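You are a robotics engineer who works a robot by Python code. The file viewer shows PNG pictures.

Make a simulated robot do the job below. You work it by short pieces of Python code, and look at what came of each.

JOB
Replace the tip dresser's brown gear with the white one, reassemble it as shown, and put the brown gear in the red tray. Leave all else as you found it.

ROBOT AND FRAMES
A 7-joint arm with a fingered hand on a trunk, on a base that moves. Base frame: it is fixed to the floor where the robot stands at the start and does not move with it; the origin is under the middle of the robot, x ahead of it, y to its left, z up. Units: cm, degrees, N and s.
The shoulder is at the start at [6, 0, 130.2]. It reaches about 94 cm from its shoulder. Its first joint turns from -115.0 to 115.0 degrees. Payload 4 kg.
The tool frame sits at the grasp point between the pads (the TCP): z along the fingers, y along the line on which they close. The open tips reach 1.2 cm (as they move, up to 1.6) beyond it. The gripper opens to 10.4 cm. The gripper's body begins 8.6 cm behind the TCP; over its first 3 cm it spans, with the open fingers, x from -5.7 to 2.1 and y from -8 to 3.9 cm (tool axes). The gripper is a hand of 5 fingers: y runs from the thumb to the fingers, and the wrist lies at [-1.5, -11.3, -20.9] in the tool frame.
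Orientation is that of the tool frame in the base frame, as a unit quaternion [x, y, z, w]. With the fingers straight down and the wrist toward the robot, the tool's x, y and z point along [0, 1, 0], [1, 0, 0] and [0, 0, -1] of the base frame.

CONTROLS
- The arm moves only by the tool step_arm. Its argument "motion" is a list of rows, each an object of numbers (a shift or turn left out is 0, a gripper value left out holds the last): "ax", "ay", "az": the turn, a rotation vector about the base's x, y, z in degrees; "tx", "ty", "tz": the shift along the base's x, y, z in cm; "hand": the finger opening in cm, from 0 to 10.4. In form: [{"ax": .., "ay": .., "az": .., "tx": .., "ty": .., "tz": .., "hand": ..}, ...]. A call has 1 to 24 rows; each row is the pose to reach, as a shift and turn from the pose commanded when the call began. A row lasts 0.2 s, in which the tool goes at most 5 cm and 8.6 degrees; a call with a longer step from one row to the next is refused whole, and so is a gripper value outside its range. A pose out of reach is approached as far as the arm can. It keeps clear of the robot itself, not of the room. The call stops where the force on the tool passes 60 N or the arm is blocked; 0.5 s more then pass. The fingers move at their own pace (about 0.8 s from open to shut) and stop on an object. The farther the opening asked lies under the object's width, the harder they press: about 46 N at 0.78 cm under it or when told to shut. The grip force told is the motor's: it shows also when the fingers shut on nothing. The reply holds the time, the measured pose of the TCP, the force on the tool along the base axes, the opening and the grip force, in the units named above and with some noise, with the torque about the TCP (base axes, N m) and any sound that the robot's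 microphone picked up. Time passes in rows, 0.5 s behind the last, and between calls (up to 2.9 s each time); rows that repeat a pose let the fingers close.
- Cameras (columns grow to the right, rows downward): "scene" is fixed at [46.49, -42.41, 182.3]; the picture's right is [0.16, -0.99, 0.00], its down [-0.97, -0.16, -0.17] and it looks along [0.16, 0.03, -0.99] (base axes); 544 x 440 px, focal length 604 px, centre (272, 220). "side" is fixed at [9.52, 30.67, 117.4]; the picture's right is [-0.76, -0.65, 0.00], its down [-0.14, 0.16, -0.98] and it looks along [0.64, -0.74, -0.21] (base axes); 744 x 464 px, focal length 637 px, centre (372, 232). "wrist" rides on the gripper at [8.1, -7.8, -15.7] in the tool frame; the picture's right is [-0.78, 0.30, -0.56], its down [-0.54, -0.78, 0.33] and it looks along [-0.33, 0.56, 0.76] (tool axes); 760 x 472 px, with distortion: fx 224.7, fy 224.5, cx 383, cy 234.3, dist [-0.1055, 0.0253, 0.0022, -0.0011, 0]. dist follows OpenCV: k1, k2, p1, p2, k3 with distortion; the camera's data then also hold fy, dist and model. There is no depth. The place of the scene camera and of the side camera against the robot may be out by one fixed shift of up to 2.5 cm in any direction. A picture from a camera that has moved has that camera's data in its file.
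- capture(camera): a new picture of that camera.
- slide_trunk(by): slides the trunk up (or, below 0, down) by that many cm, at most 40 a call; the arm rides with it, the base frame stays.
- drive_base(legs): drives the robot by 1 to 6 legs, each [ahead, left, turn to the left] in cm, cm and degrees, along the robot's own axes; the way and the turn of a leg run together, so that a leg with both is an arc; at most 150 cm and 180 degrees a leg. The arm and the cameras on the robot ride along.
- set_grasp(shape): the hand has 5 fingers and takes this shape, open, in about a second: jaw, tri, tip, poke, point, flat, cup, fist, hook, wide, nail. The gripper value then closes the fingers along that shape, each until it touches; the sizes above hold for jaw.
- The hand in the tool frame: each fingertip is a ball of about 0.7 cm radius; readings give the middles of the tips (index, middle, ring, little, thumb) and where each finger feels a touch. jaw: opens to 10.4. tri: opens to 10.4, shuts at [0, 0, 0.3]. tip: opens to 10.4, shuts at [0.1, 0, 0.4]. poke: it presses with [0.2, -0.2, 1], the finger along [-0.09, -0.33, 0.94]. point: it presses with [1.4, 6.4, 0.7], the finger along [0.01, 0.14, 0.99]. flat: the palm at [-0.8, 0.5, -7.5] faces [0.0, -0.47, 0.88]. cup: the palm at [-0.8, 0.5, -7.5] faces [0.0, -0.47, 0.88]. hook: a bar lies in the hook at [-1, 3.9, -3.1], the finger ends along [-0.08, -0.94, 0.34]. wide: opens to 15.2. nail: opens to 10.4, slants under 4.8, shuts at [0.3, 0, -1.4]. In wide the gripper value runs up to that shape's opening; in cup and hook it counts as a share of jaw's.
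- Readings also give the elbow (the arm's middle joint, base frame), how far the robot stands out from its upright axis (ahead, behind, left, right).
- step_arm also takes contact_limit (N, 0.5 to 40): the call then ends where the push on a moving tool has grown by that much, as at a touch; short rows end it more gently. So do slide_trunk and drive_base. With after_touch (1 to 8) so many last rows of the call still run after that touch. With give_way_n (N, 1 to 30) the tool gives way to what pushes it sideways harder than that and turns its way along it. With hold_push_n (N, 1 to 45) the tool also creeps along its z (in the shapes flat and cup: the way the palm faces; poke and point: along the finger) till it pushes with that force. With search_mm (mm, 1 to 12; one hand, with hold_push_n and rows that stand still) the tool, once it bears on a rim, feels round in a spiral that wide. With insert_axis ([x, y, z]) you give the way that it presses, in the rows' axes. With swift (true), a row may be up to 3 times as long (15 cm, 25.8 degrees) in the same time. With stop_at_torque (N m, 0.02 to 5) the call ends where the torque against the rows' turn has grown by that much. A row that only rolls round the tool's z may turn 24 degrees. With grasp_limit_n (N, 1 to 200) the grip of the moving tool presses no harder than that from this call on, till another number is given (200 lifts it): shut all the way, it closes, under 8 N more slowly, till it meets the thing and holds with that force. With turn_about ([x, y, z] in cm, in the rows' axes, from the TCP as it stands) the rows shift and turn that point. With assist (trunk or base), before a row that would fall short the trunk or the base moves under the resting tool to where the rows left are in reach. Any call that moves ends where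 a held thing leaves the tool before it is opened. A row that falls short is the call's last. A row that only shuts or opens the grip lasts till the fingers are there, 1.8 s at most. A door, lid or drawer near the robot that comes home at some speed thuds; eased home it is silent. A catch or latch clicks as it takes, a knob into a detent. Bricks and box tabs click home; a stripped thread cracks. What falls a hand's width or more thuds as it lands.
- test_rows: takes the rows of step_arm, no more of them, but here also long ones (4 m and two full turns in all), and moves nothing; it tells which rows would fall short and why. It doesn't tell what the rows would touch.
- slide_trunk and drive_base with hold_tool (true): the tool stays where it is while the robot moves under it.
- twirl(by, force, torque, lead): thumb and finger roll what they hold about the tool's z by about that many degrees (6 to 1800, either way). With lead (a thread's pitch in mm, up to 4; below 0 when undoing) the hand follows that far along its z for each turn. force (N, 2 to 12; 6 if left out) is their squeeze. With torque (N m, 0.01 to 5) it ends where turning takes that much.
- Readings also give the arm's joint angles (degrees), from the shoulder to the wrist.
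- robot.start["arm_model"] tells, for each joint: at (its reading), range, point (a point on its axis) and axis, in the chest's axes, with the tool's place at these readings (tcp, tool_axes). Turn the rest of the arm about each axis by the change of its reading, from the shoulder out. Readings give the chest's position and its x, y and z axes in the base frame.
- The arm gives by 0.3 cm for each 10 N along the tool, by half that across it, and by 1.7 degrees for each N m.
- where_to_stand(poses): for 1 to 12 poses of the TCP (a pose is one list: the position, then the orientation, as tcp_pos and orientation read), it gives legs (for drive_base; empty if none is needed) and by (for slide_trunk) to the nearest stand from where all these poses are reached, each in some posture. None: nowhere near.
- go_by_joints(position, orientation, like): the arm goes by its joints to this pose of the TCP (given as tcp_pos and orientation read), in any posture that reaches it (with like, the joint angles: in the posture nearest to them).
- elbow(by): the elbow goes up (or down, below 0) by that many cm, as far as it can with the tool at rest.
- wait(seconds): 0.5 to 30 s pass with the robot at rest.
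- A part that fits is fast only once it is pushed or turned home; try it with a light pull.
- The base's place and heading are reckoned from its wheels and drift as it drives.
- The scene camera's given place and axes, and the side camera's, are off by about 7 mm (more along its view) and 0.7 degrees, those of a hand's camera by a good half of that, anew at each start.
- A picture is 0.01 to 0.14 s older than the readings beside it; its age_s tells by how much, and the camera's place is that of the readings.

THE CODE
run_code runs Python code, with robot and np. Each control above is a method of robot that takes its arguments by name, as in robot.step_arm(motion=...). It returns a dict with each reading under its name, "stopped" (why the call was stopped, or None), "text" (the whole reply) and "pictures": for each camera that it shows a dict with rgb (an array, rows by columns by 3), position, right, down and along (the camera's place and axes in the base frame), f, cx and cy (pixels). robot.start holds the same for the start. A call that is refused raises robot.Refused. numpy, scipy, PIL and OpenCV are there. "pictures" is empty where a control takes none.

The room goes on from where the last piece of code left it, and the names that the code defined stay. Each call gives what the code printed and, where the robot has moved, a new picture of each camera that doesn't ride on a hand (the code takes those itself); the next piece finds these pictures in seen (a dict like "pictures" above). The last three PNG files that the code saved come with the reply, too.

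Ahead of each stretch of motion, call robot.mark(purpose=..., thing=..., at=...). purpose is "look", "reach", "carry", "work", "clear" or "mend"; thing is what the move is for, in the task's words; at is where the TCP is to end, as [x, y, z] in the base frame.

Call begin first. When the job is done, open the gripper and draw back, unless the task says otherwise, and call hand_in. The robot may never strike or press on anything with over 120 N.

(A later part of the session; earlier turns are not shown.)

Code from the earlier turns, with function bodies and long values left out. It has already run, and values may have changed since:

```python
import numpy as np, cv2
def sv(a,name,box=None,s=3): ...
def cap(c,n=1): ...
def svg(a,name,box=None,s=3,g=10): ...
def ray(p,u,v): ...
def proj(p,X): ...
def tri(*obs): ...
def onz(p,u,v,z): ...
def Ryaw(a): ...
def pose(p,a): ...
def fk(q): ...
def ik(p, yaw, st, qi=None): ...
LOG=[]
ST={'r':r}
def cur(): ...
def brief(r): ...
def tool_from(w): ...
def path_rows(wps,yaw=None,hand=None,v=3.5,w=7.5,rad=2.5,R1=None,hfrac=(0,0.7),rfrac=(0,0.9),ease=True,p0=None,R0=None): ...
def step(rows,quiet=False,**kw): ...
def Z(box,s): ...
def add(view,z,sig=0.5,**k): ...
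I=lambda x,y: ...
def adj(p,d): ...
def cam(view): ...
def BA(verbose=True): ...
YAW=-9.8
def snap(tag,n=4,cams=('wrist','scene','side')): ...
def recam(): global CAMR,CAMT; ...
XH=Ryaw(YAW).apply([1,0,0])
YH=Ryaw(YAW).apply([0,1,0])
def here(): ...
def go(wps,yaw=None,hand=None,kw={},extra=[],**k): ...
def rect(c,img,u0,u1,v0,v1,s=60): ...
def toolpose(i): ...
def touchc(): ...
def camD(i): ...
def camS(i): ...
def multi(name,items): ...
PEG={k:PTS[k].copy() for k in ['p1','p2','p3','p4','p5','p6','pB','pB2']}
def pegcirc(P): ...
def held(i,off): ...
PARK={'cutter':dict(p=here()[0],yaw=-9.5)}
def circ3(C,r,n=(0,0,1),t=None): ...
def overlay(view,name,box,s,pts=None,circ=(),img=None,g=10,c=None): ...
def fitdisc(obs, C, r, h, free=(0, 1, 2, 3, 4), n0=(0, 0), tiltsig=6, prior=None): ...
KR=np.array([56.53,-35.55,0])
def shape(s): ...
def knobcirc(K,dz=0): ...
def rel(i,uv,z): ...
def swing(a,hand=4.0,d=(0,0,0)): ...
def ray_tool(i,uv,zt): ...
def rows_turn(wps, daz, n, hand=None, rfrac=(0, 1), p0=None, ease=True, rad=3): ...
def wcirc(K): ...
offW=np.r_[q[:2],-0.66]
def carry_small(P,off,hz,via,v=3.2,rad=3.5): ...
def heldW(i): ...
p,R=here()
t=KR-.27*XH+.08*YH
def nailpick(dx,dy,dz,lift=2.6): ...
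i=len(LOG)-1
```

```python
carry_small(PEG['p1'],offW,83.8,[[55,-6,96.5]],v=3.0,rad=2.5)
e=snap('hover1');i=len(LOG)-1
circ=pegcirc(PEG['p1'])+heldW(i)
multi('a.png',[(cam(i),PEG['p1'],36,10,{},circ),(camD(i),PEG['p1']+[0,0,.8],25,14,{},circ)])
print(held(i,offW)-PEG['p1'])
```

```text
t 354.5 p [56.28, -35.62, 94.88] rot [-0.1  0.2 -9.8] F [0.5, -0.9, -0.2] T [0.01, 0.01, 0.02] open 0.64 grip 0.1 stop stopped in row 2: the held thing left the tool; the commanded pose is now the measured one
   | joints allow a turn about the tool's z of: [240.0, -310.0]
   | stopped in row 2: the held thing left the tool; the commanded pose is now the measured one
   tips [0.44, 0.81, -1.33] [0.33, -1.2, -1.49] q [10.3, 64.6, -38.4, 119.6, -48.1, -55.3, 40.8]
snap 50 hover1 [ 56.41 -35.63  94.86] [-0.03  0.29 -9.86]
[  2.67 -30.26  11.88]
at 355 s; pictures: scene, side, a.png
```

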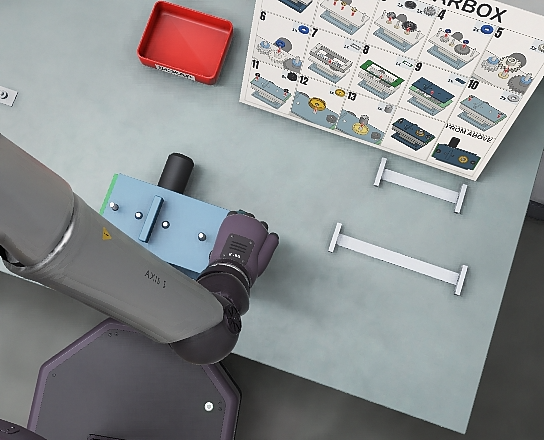

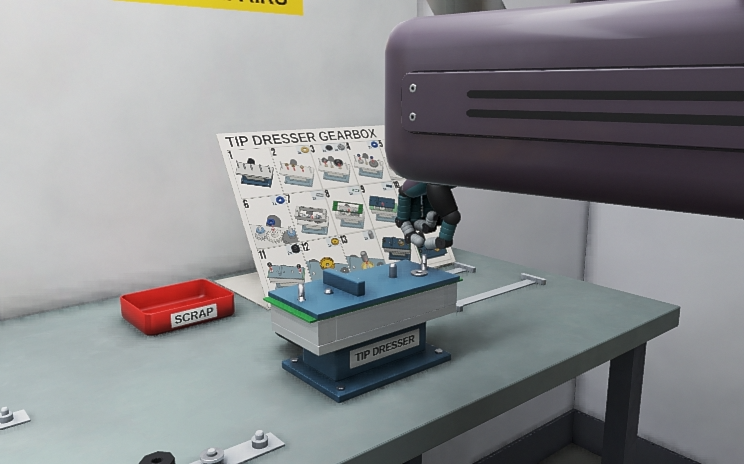

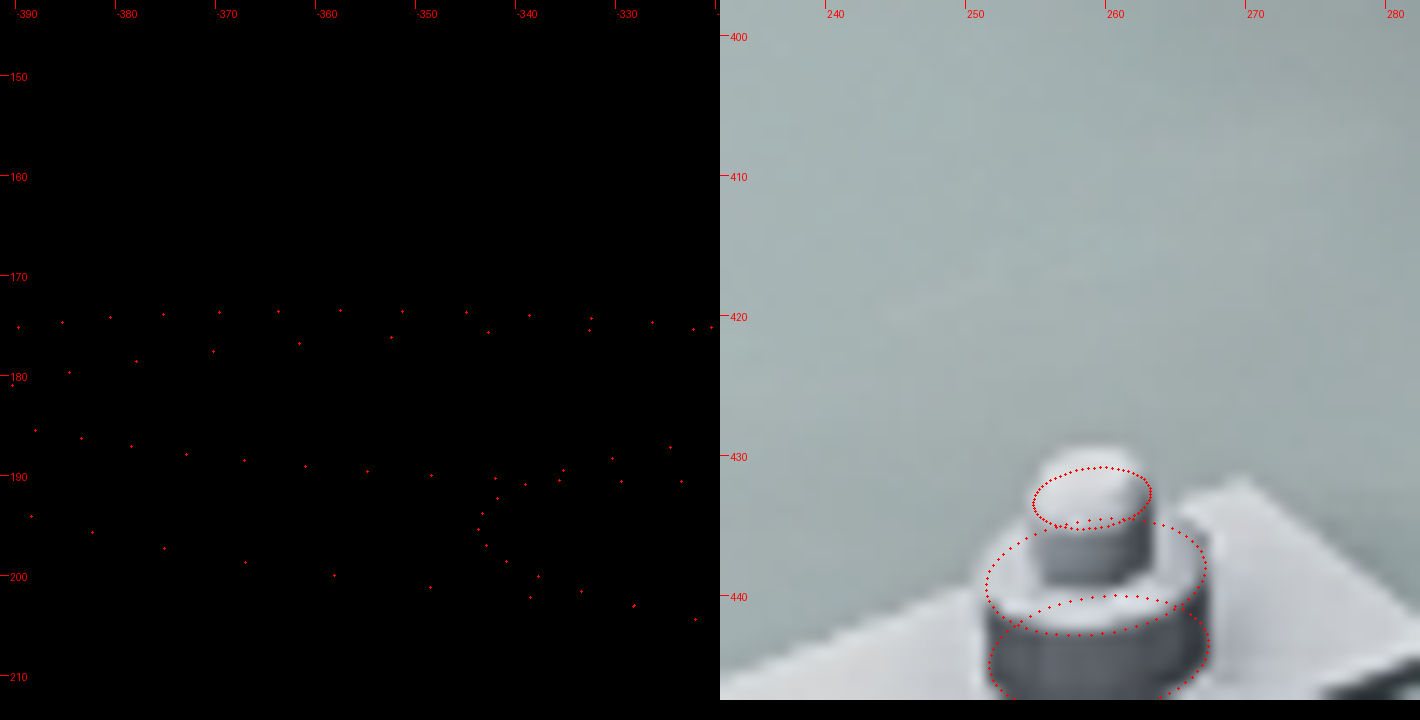

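```python
i=50
multi('a.png',[(cam(i),KR+[0,1,93],45,8,{},[]),(camD(i),KR+[0,1,94],36,10,{},[])])
```

```text
at 355 s; pictures: a.png
```

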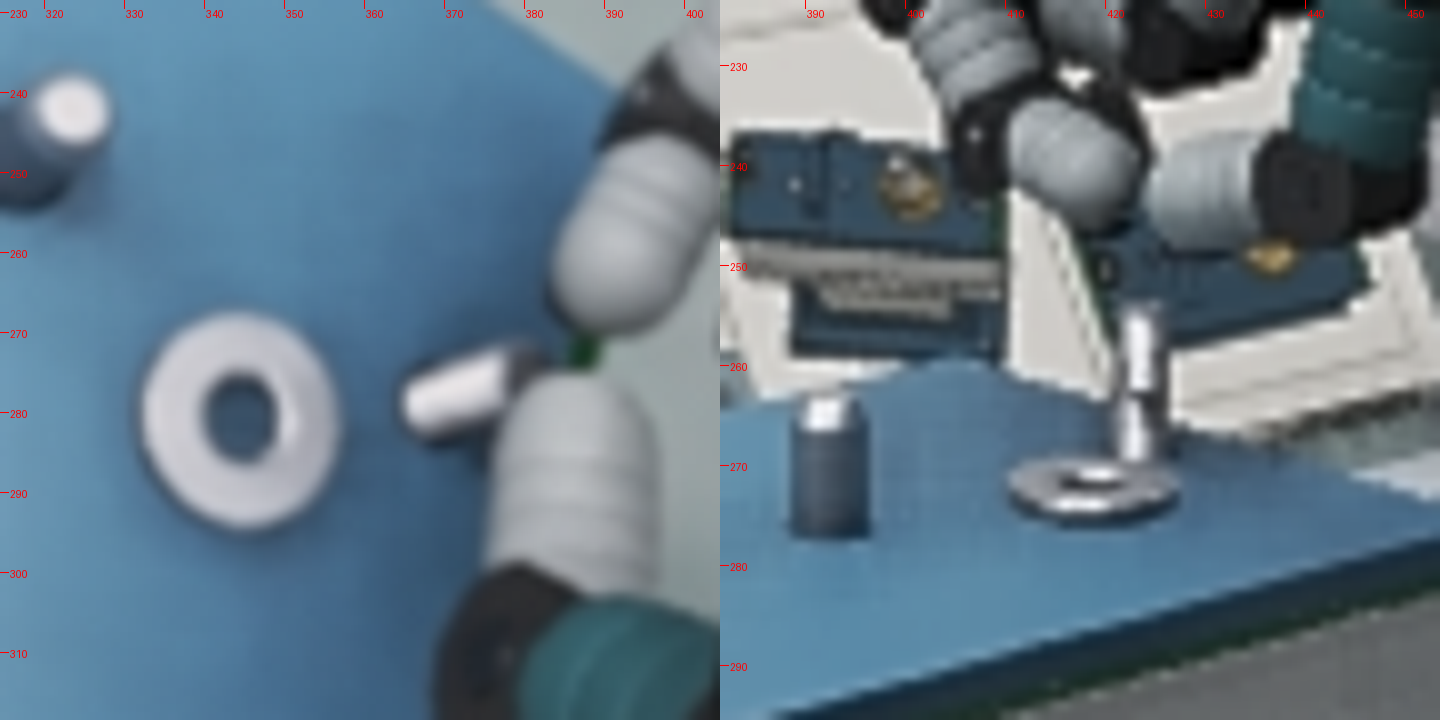

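```python
X,q=rel(50,(344.8,280.8),92.95);print(X,q, tri((cam(50),344.8,280.8),(camD(50),418.8,271.8)))
WX=X.copy();WX[2]=0
t=WX-.3*XH+.08*YH
robot.mark(purpose='mend',thing='right washer, fallen on the cover',at=[t[0],t[1],92.05])
p,R=toolpose(50);d=t-p
step([dict(tx=d[0]*f,ty=d[1]*f,tz=z_,hand=h_) for f,z_,h_ in ((.3,0,2.2),(.8,-.2,3.2),(1,-.8,3.25),(1,-1.6,3.25),(1,-2.0,3.25))])
e=snap('overWX');i=len(LOG)-1
multi('a.png',[(cam(i),WX+[0,0,93],36,10,{},wcirc(WX)[:2]),(camD(i),WX+[0,0,93.5],36,10,{},wcirc(WX)[:2])])
p,R=toolpose(i);print(R.inv().apply(WX+[0,0,92.95]-p))
```

```text
[ 55.58 -33.25  92.95] [ 2.2  -1.22  1.91] (array([ 55.57, -33.25,  92.97]), array([0., 0.]))
t 356.1 p [55.63, -33.7, 92.93] rot [-0.1  0.2 -9.8] F [-0.3, -0.1, 0.1] T [-0.02, 0.04, 0.0] open 3.11 grip 0.0 stop None
   | joints allow a turn about the tool's z of: [240.0, -310.0]
   tips [0.17, 2.31, -1.35] [0.16, -2.43, -1.52] q [9.3, 67.6, -36.0, 121.2, -42.2, -57.1, 36.9]
snap 51 overWX [ 55.72 -33.67  92.89] [-0.05  0.37 -9.88]
[ 0.39 -0.21 -0.06]
at 356 s; pictures: scene, side, a.png
```

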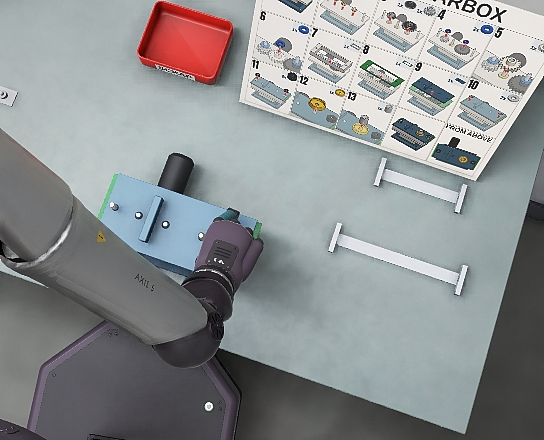

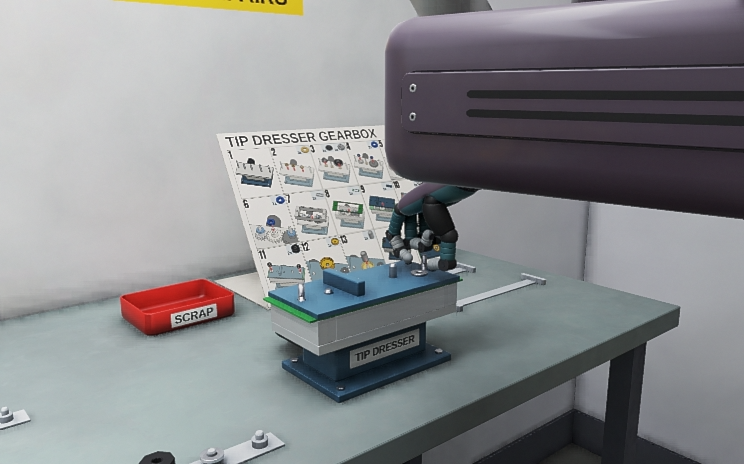

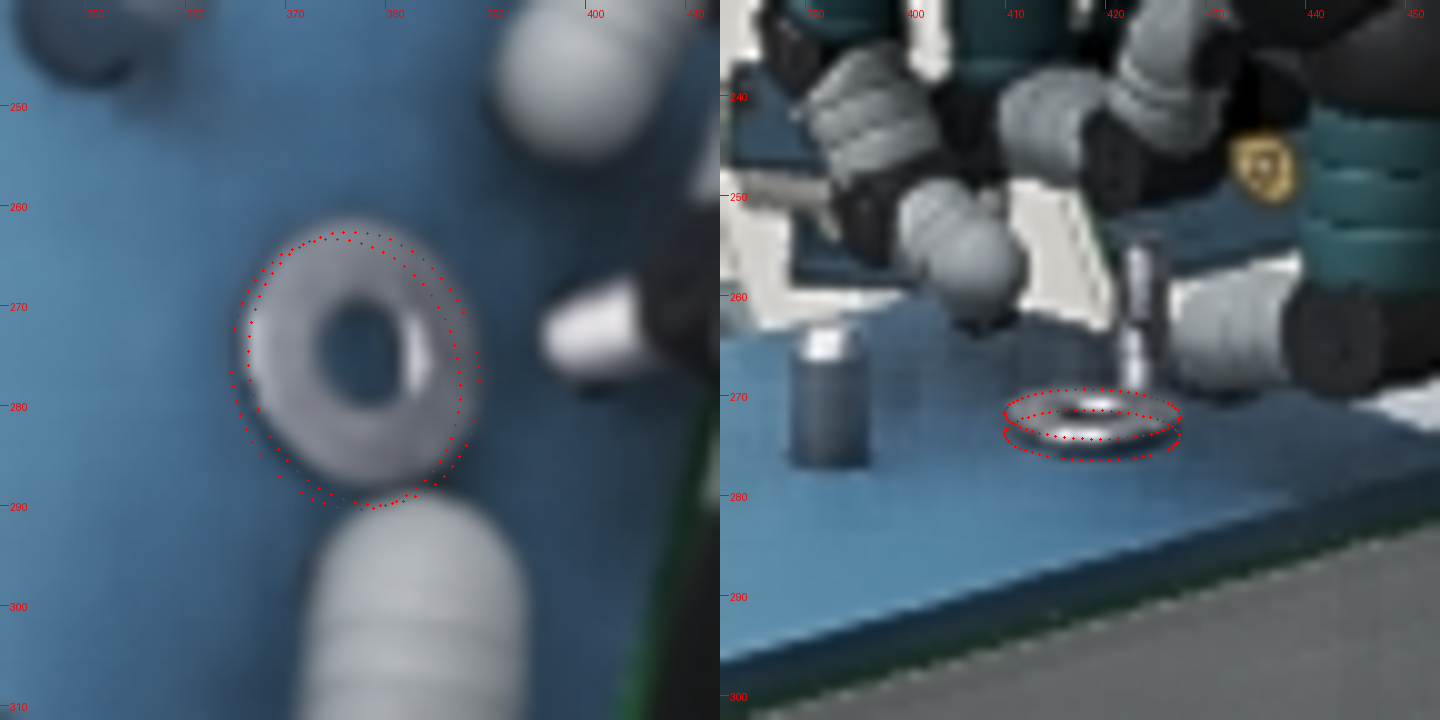

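```python
X,q=rel(51,(377.9,274.6),92.95);print(q)
d=(q[0]-.3)*XH+(q[1]+.08)*YH
step([dict(tx=d[0],ty=d[1],tz=-z_) for z_ in (.3,.65)],quiet=True)
r=step([{}]*6,hold_push_n=3)
r=step([dict(hand=0)]+[{}]*7,hold_push_n=3,grasp_limit_n=5)
e=snap('WXshut');i=len(LOG)-1
multi('a.png',[(cam(i),WX+[0,0,93],36,10,{},heldW(i)),(camD(i),WX+[0,0,93.5],36,10,{},[])])
```

```text
[ 0.47 -0.11 -0.06]
t 358.4 p [55.6, -33.4, 92.02] rot [-0.1  0.1 -9.8] F [1.0, 1.2, 2.5] T [-0.04, -0.06, 0.01] open 3.17 grip 0.0 stop None
   | mean force: [0.2, 0.65, 1.51]
   | touch: [[0.54, 1.92, -0.64], [-1.62, 1.2, -2.57], -, -, -]
   | joints allow a turn about the tool's z of: [240.0, -310.0]
   tips [0.17, 2.29, -1.41] [0.16, -2.43, -1.52] q [9.4, 69.1, -35.2, 120.6, -40.6, -57.4, 36.1]
t 361.4 p [55.47, -33.43, 92.05] rot [-0.1  0.2 -9.8] F [0.4, 0.0, 2.2] T [0.02, 0.01, -0.04] open 1.36 grip 4.9 stop None
   | mean force: [-0.69, 0.45, 3.7]
   | touch: [[0.14, 0.74, -0.71], -, -, -, [0.13, -1.4, -0.71]]
   | joints allow a turn about the tool's z of: [240.0, -310.0]
   tips [0.41, 1.28, -1.27] [0.28, -1.92, -1.46] q [9.4, 69.0, -35.3, 120.7, -40.9, -57.4, 36.2]
snap 52 WXshut [ 55.42 -33.53  92.18] [-0.04  0.36 -9.79]
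at 361 s; pictures: scene, side, a.png
```

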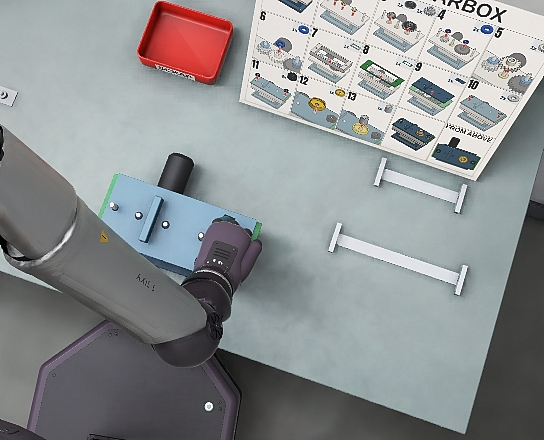

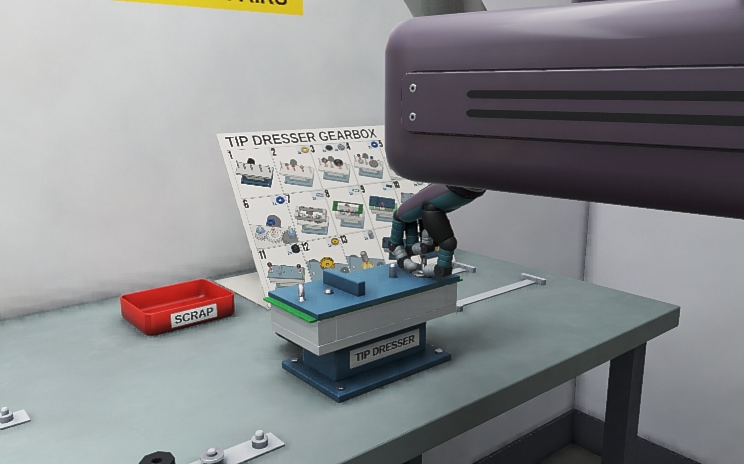

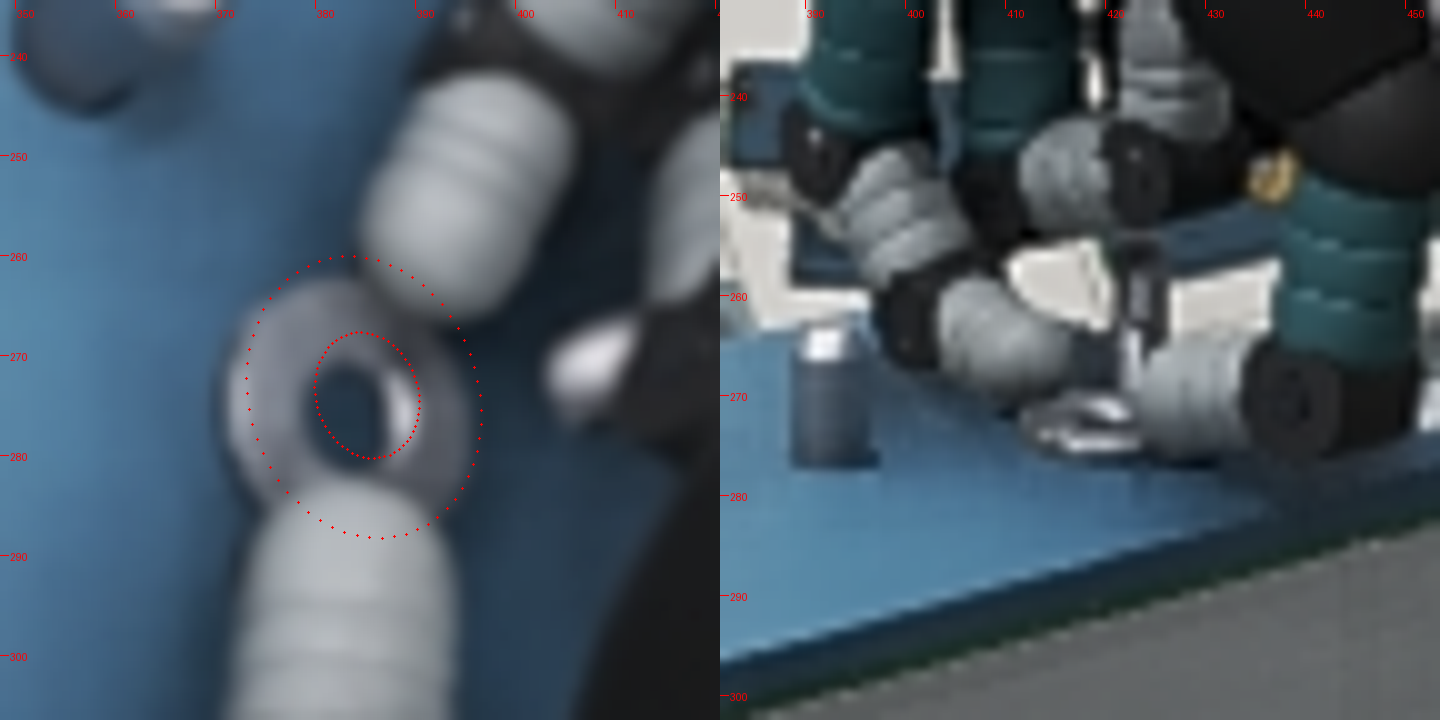

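```python
r=step([dict(tz=z_) for z_ in (.3,.8,.8,.8,.8,.8)])
e=snap('WXlift');i=len(LOG)-1
multi('a.png',[(cam(i),WX+[0,0,94],36,10,{},heldW(i)),(camD(i),WX+[0,0,93.5],36,10,{},[])])
```

```text
t 362.7 p [55.64, -33.63, 92.88] rot [-0.1  0.2 -9.8] F [0.8, 0.0, 0.1] T [0.01, 0.05, -0.01] open 1.36 grip 2.6 stop None
   | mean force: [-0.1, -0.02, -0.12]
   | touch: [[0.02, 0.57, -0.69], -, -, -, [0.37, -1.46, -0.7]]
   | joints allow a turn about the tool's z of: [240.0, -310.0]
   tips [0.23, 1.14, -1.27] [0.19, -1.94, -1.4] q [9.3, 67.7, -35.7, 121.2, -41.8, -56.9, 36.6]
snap 53 WXlift [ 55.6  -33.54  92.83] [-0.06  0.37 -9.8 ]
at 363 s; pictures: scene, side, a.png
```

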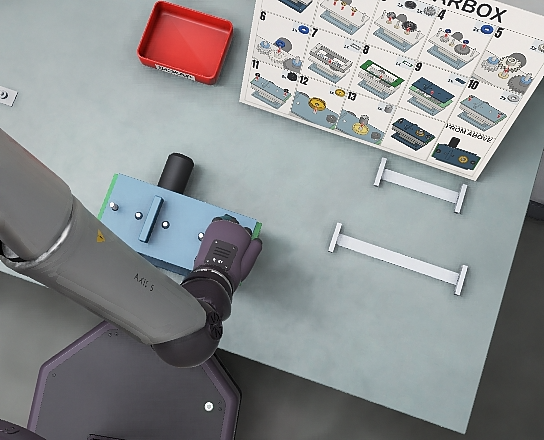

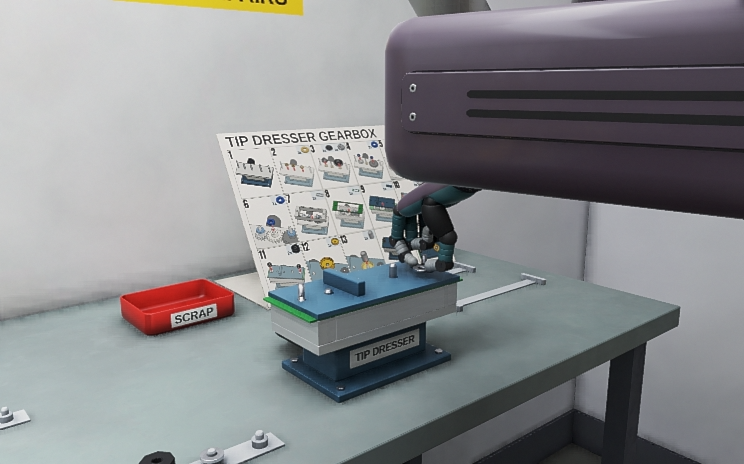

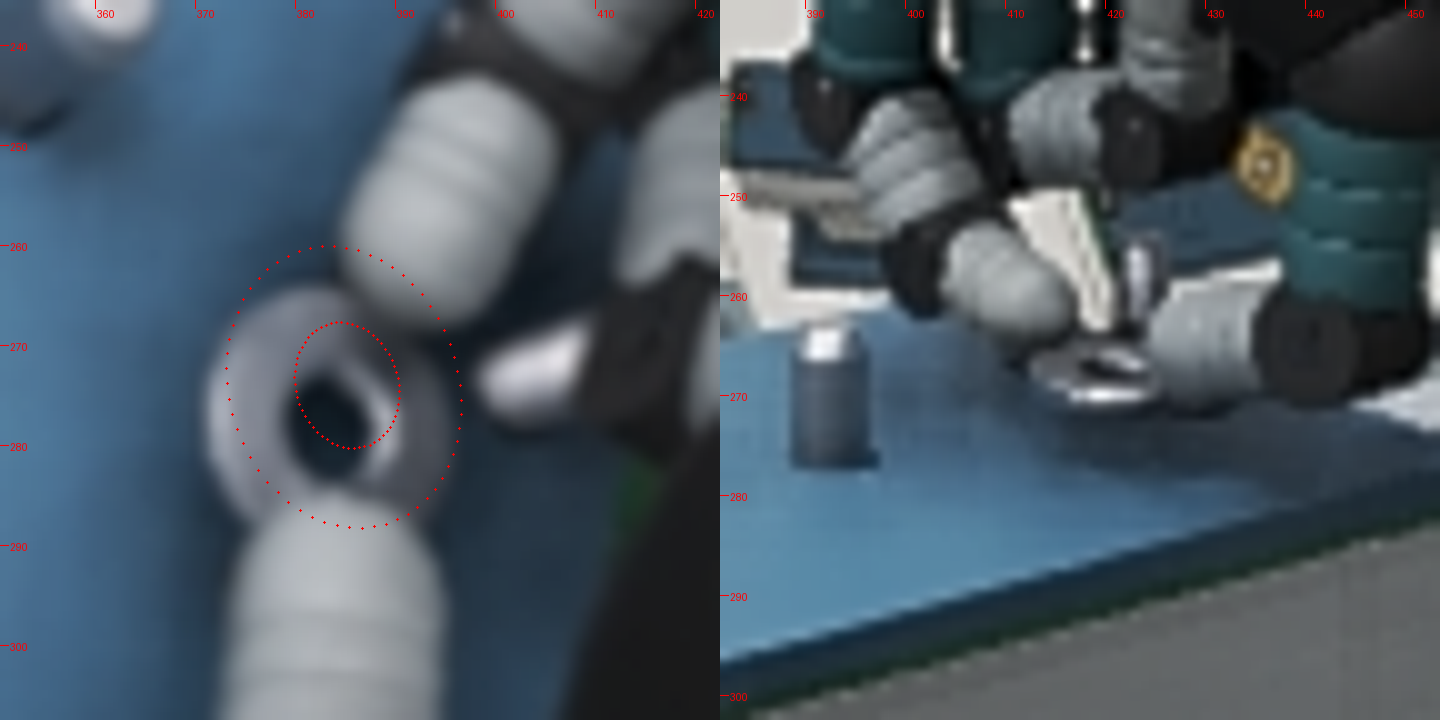

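```python
r=step([{}]*8)
e=snap('WXlift2');i=len(LOG)-1
multi('a.png',[(cam(i),WX+[0,0,94],36,10,{},heldW(i)),(camD(i),WX+[0,0,93.5],36,10,{},[])])
```

```text
t 364.4 p [55.64, -33.63, 92.87] rot [-0.1  0.2 -9.8] F [0.6, -0.1, -1.0] T [-0.03, -0.03, -0.01] open 1.36 grip 2.6 stop None
   | mean force: [-0.09, 0.01, -0.28]
   | touch: [[0.05, 0.62, -0.72], -, -, -, [0.35, -1.52, -0.76]]
   | joints allow a turn about the tool's z of: [240.0, -310.0]
   tips [0.23, 1.14, -1.27] [0.19, -1.94, -1.4] q [9.3, 67.7, -35.7, 121.2, -41.8, -57.0, 36.6]
snap 54 WXlift2 [ 55.61 -33.53  92.82] [-0.06  0.37 -9.8 ]
at 364 s; pictures: scene, side, a.png
```

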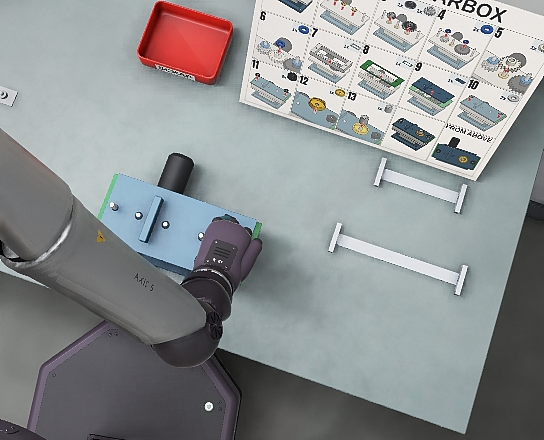

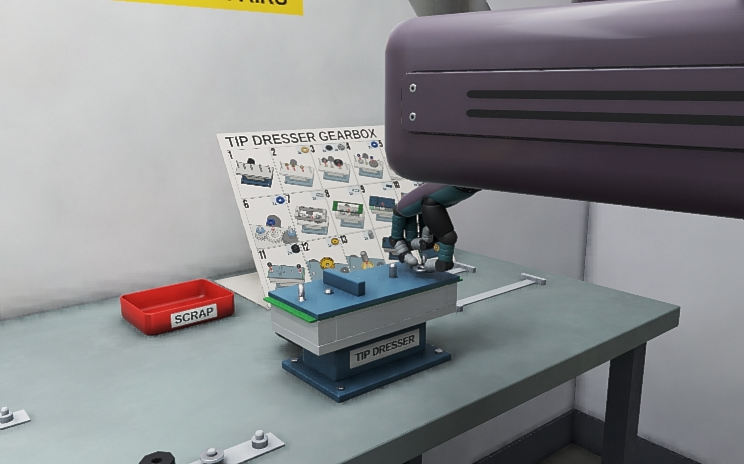

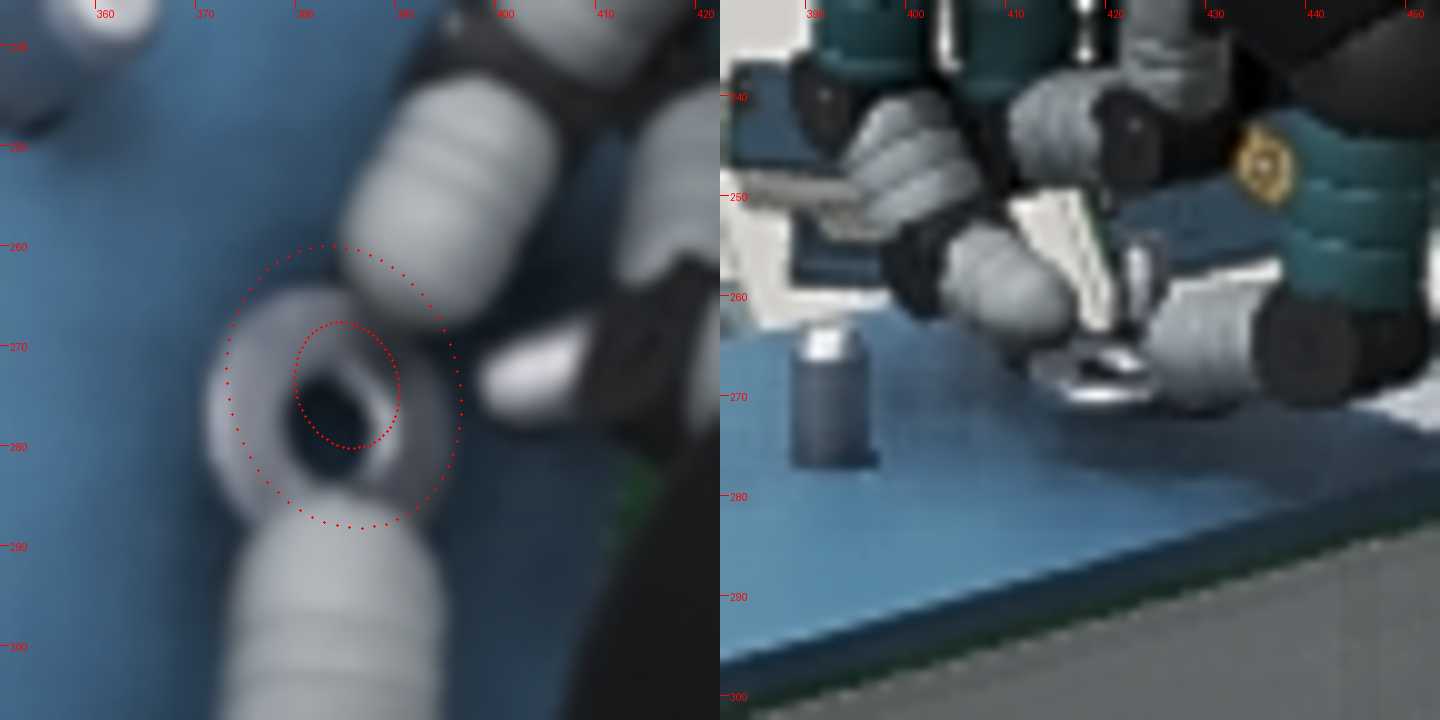

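```python
q=ray_tool(54,(383.8,277.6),-0.85);print(q)
offW=np.r_[q[:2],-0.6]
robot.mark(purpose='carry',thing='right washer to a parking peg',at=[54.0,-5.4,82.3])
t=PEG['p1']-Ryaw(YAW).apply(offW*[1,1,0]);t[2]=83.8
p,R=here()
go([p+[0,0,3],[54.5,-6,96],t+[0,0,3],t],YAW,v=2.5,rad=2.5)
e=snap('hover1');i=len(LOG)-1
circ=pegcirc(PEG['p1'])+heldW(i)
if not ST['r']['stopped']: multi('a.png',[(cam(i),PEG['p1'],36,10,{},circ),(camD(i),PEG['p1']+[0,0,.8],25,14,{},circ)])
print(held(i,offW)-PEG['p1'])
```

```text
[ 0.29 -0.45 -0.85]
t 368.0 p [54.67, -8.66, 95.9] rot [ -0.1   0.2 -10. ] F [0.7, -0.4, 0.5] T [0.03, -0.02, -0.01] open 0.21 grip 0.1 stop stopped in row 16: the held thing left the tool; the commanded pose is now the measured one
   | joints allow a turn about the tool's z of: [220.0, -350.0]
   | heard: thud
   | stopped in row 16: the held thing left the tool; the commanded pose is now the measured one
   tips [0.33, 0.53, -1.29] [0.21, -1.27, -1.5] q [-33.2, 56.2, -21.3, 138.7, 4.3, -44.0, 31.8]
snap 55 hover1 [54.84 -8.75 96.  ] [-0.05  0.27 -9.8 ]
[ 0.8  -3.34 12.96]
at 368 s; pictures: scene, side
```

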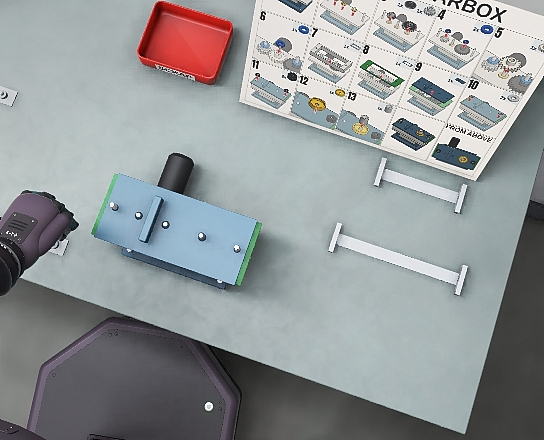

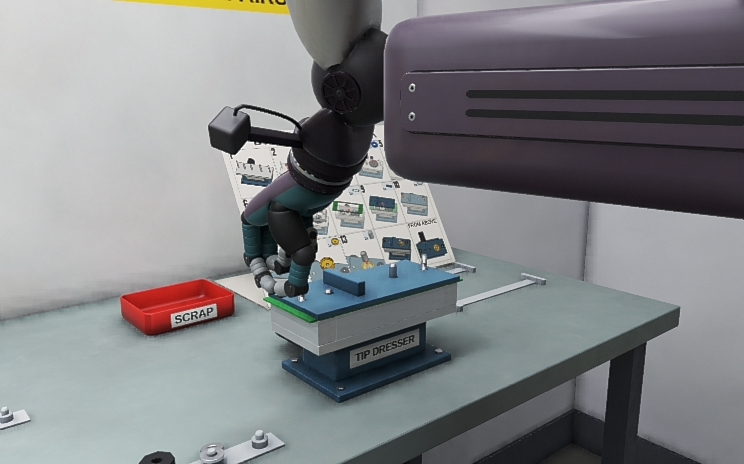

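```python
e=snap('lost',n=8);i=len(LOG)-1
svg(e['wrist']['rgb'],'a.png',None,2,50)
svg(e['scene']['rgb'],'b.png',(0,100,300,440),4,20)
svg(e['side']['rgb'],'c.png',(0,230,480,464),3,20)
```

```text
snap 56 lost [54.84 -8.75 96.  ] [-0.05  0.27 -9.8 ]
at 368 s; pictures: a.png, b.png, c.png
```

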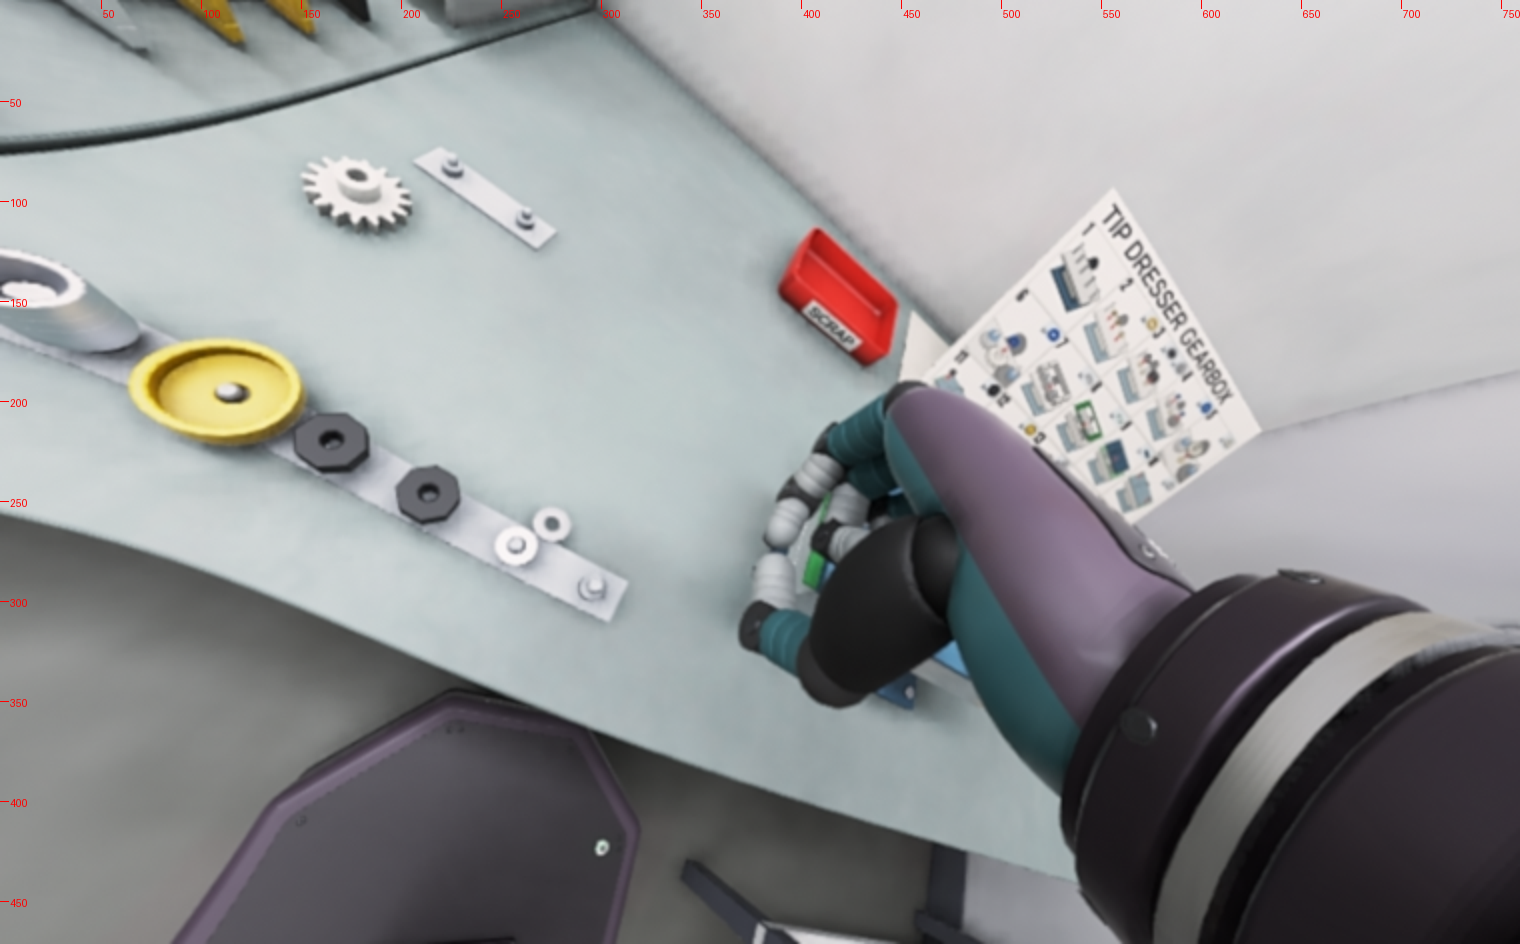

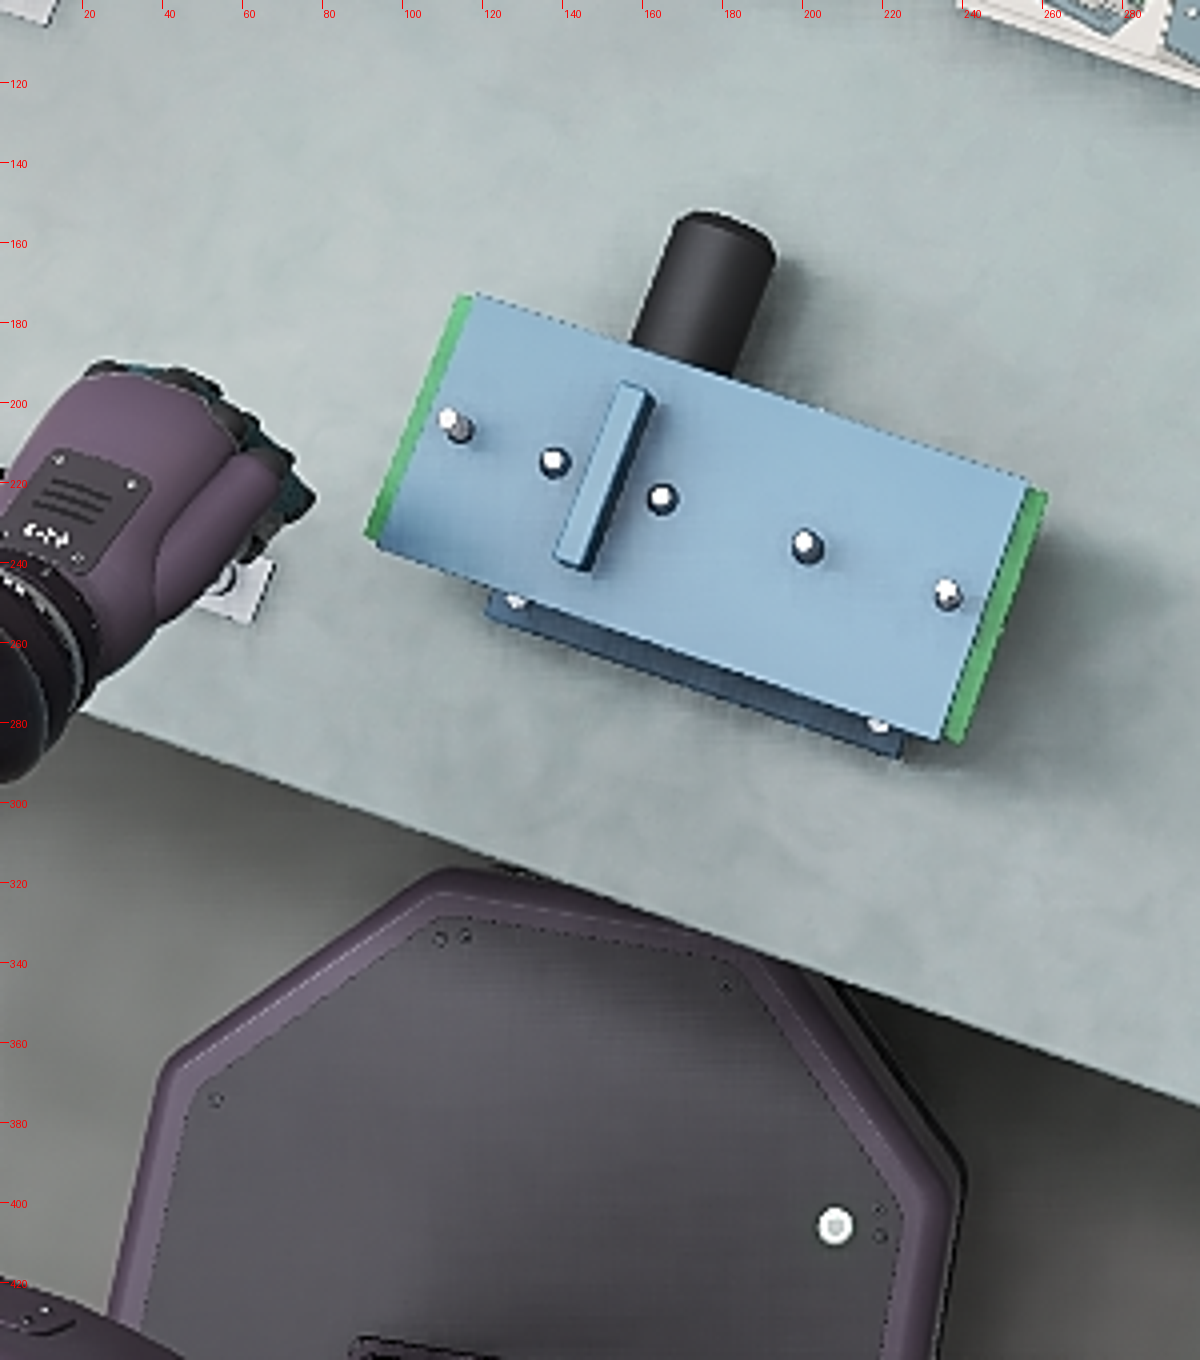

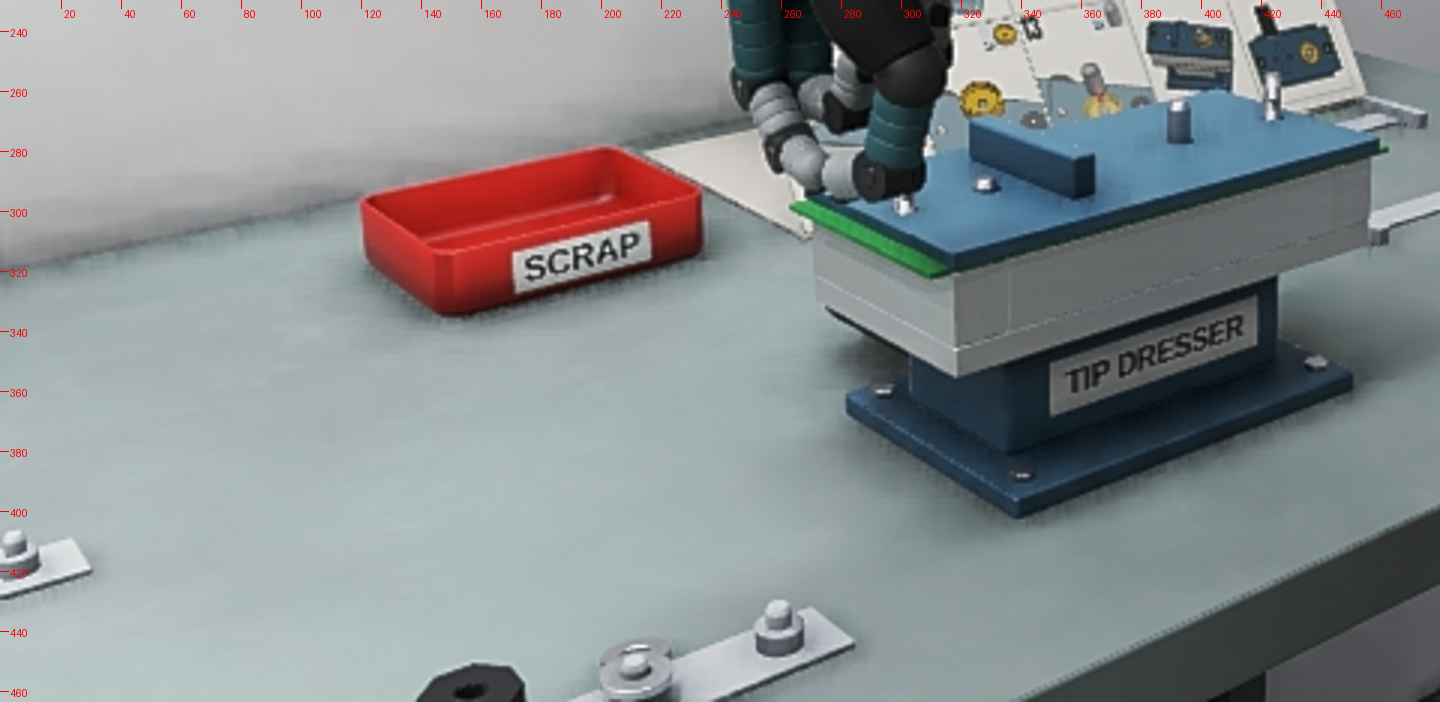

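```python
i=56
X=onz(cam(i),275.7,261.5,82.28);print(X,(X-PEG['p2'])@XH,(X-PEG['p2'])@YH)
print(onz(cam(i),258,272,83.64)-PEG['p2'],onz(cam(i),297.3,292.7,83.64)-PEG['p1'])
circ=[(X,1.12),(X-[0,0,.28],1.12),(X,.5)]+pegcirc(PEG['p1'])+pegcirc(PEG['p2'])[:1]
multi('a.png',[(cam(i),X,40,9,{},circ),(camD(i),X,25,14,{},circ)])
```

```text
[56.86 -1.59 82.28] -1.0406083757091227 2.560177902370766
[ 0.18 -0.02 -0.02] [ 0.16 -0.02 -0.  ]
at 368 s; pictures: a.png
```

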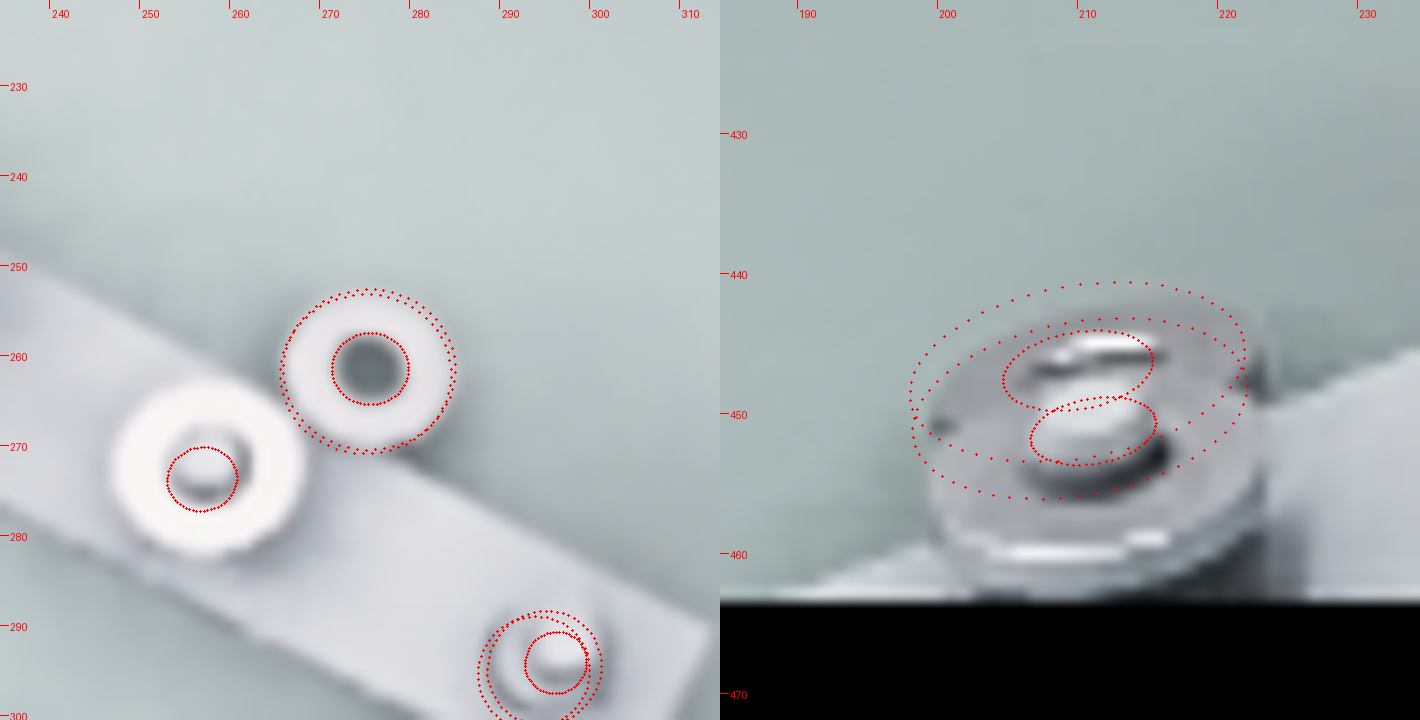

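```python
WY=np.array([56.75,-1.58,0]);Y2=85
t=WY-Ryaw(Y2).apply([.25,-.1,0])
robot.mark(purpose='mend',thing='right washer, fallen on the bench',at=[t[0],t[1],81.4])
go([t+[0,-1,90],t+[0,0,83.2]],Y2,3.25,v=2.5,w=8,rfrac=(0,.85))
e=snap('overWY');i=len(LOG)-1
circ=[(WY+[0,0,82.35],1.12),(WY+[0,0,82.35],.5)]+pegcirc(PEG['p1'])+pegcirc(PEG['p2'])[:1]
multi('a.png',[(cam(i),WY+[0,0,82.3],45,8,{},circ),(camD(i),WY+[0,0,84],36,10,{},circ)])
```

```text
t 372.7 p [56.78, -1.49, 83.07] rot [-0.1  0.1 85.2] F [0.2, 0.0, -1.0] T [0.01, -0.02, -0.01] open 3.24 grip 0.0 stop None
   | joints allow a turn about the tool's z of: [360.0, -260.0]
   tips [0.26, 2.29, -1.31] [0.19, -2.38, -1.45] q [-25.8, 82.3, -28.3, 103.3, -70.3, -64.5, 8.7]
snap 57 overWY [56.68 -1.52 83.02] [-0.12  0.04 85.19]
at 373 s; pictures: scene, side, a.png
```

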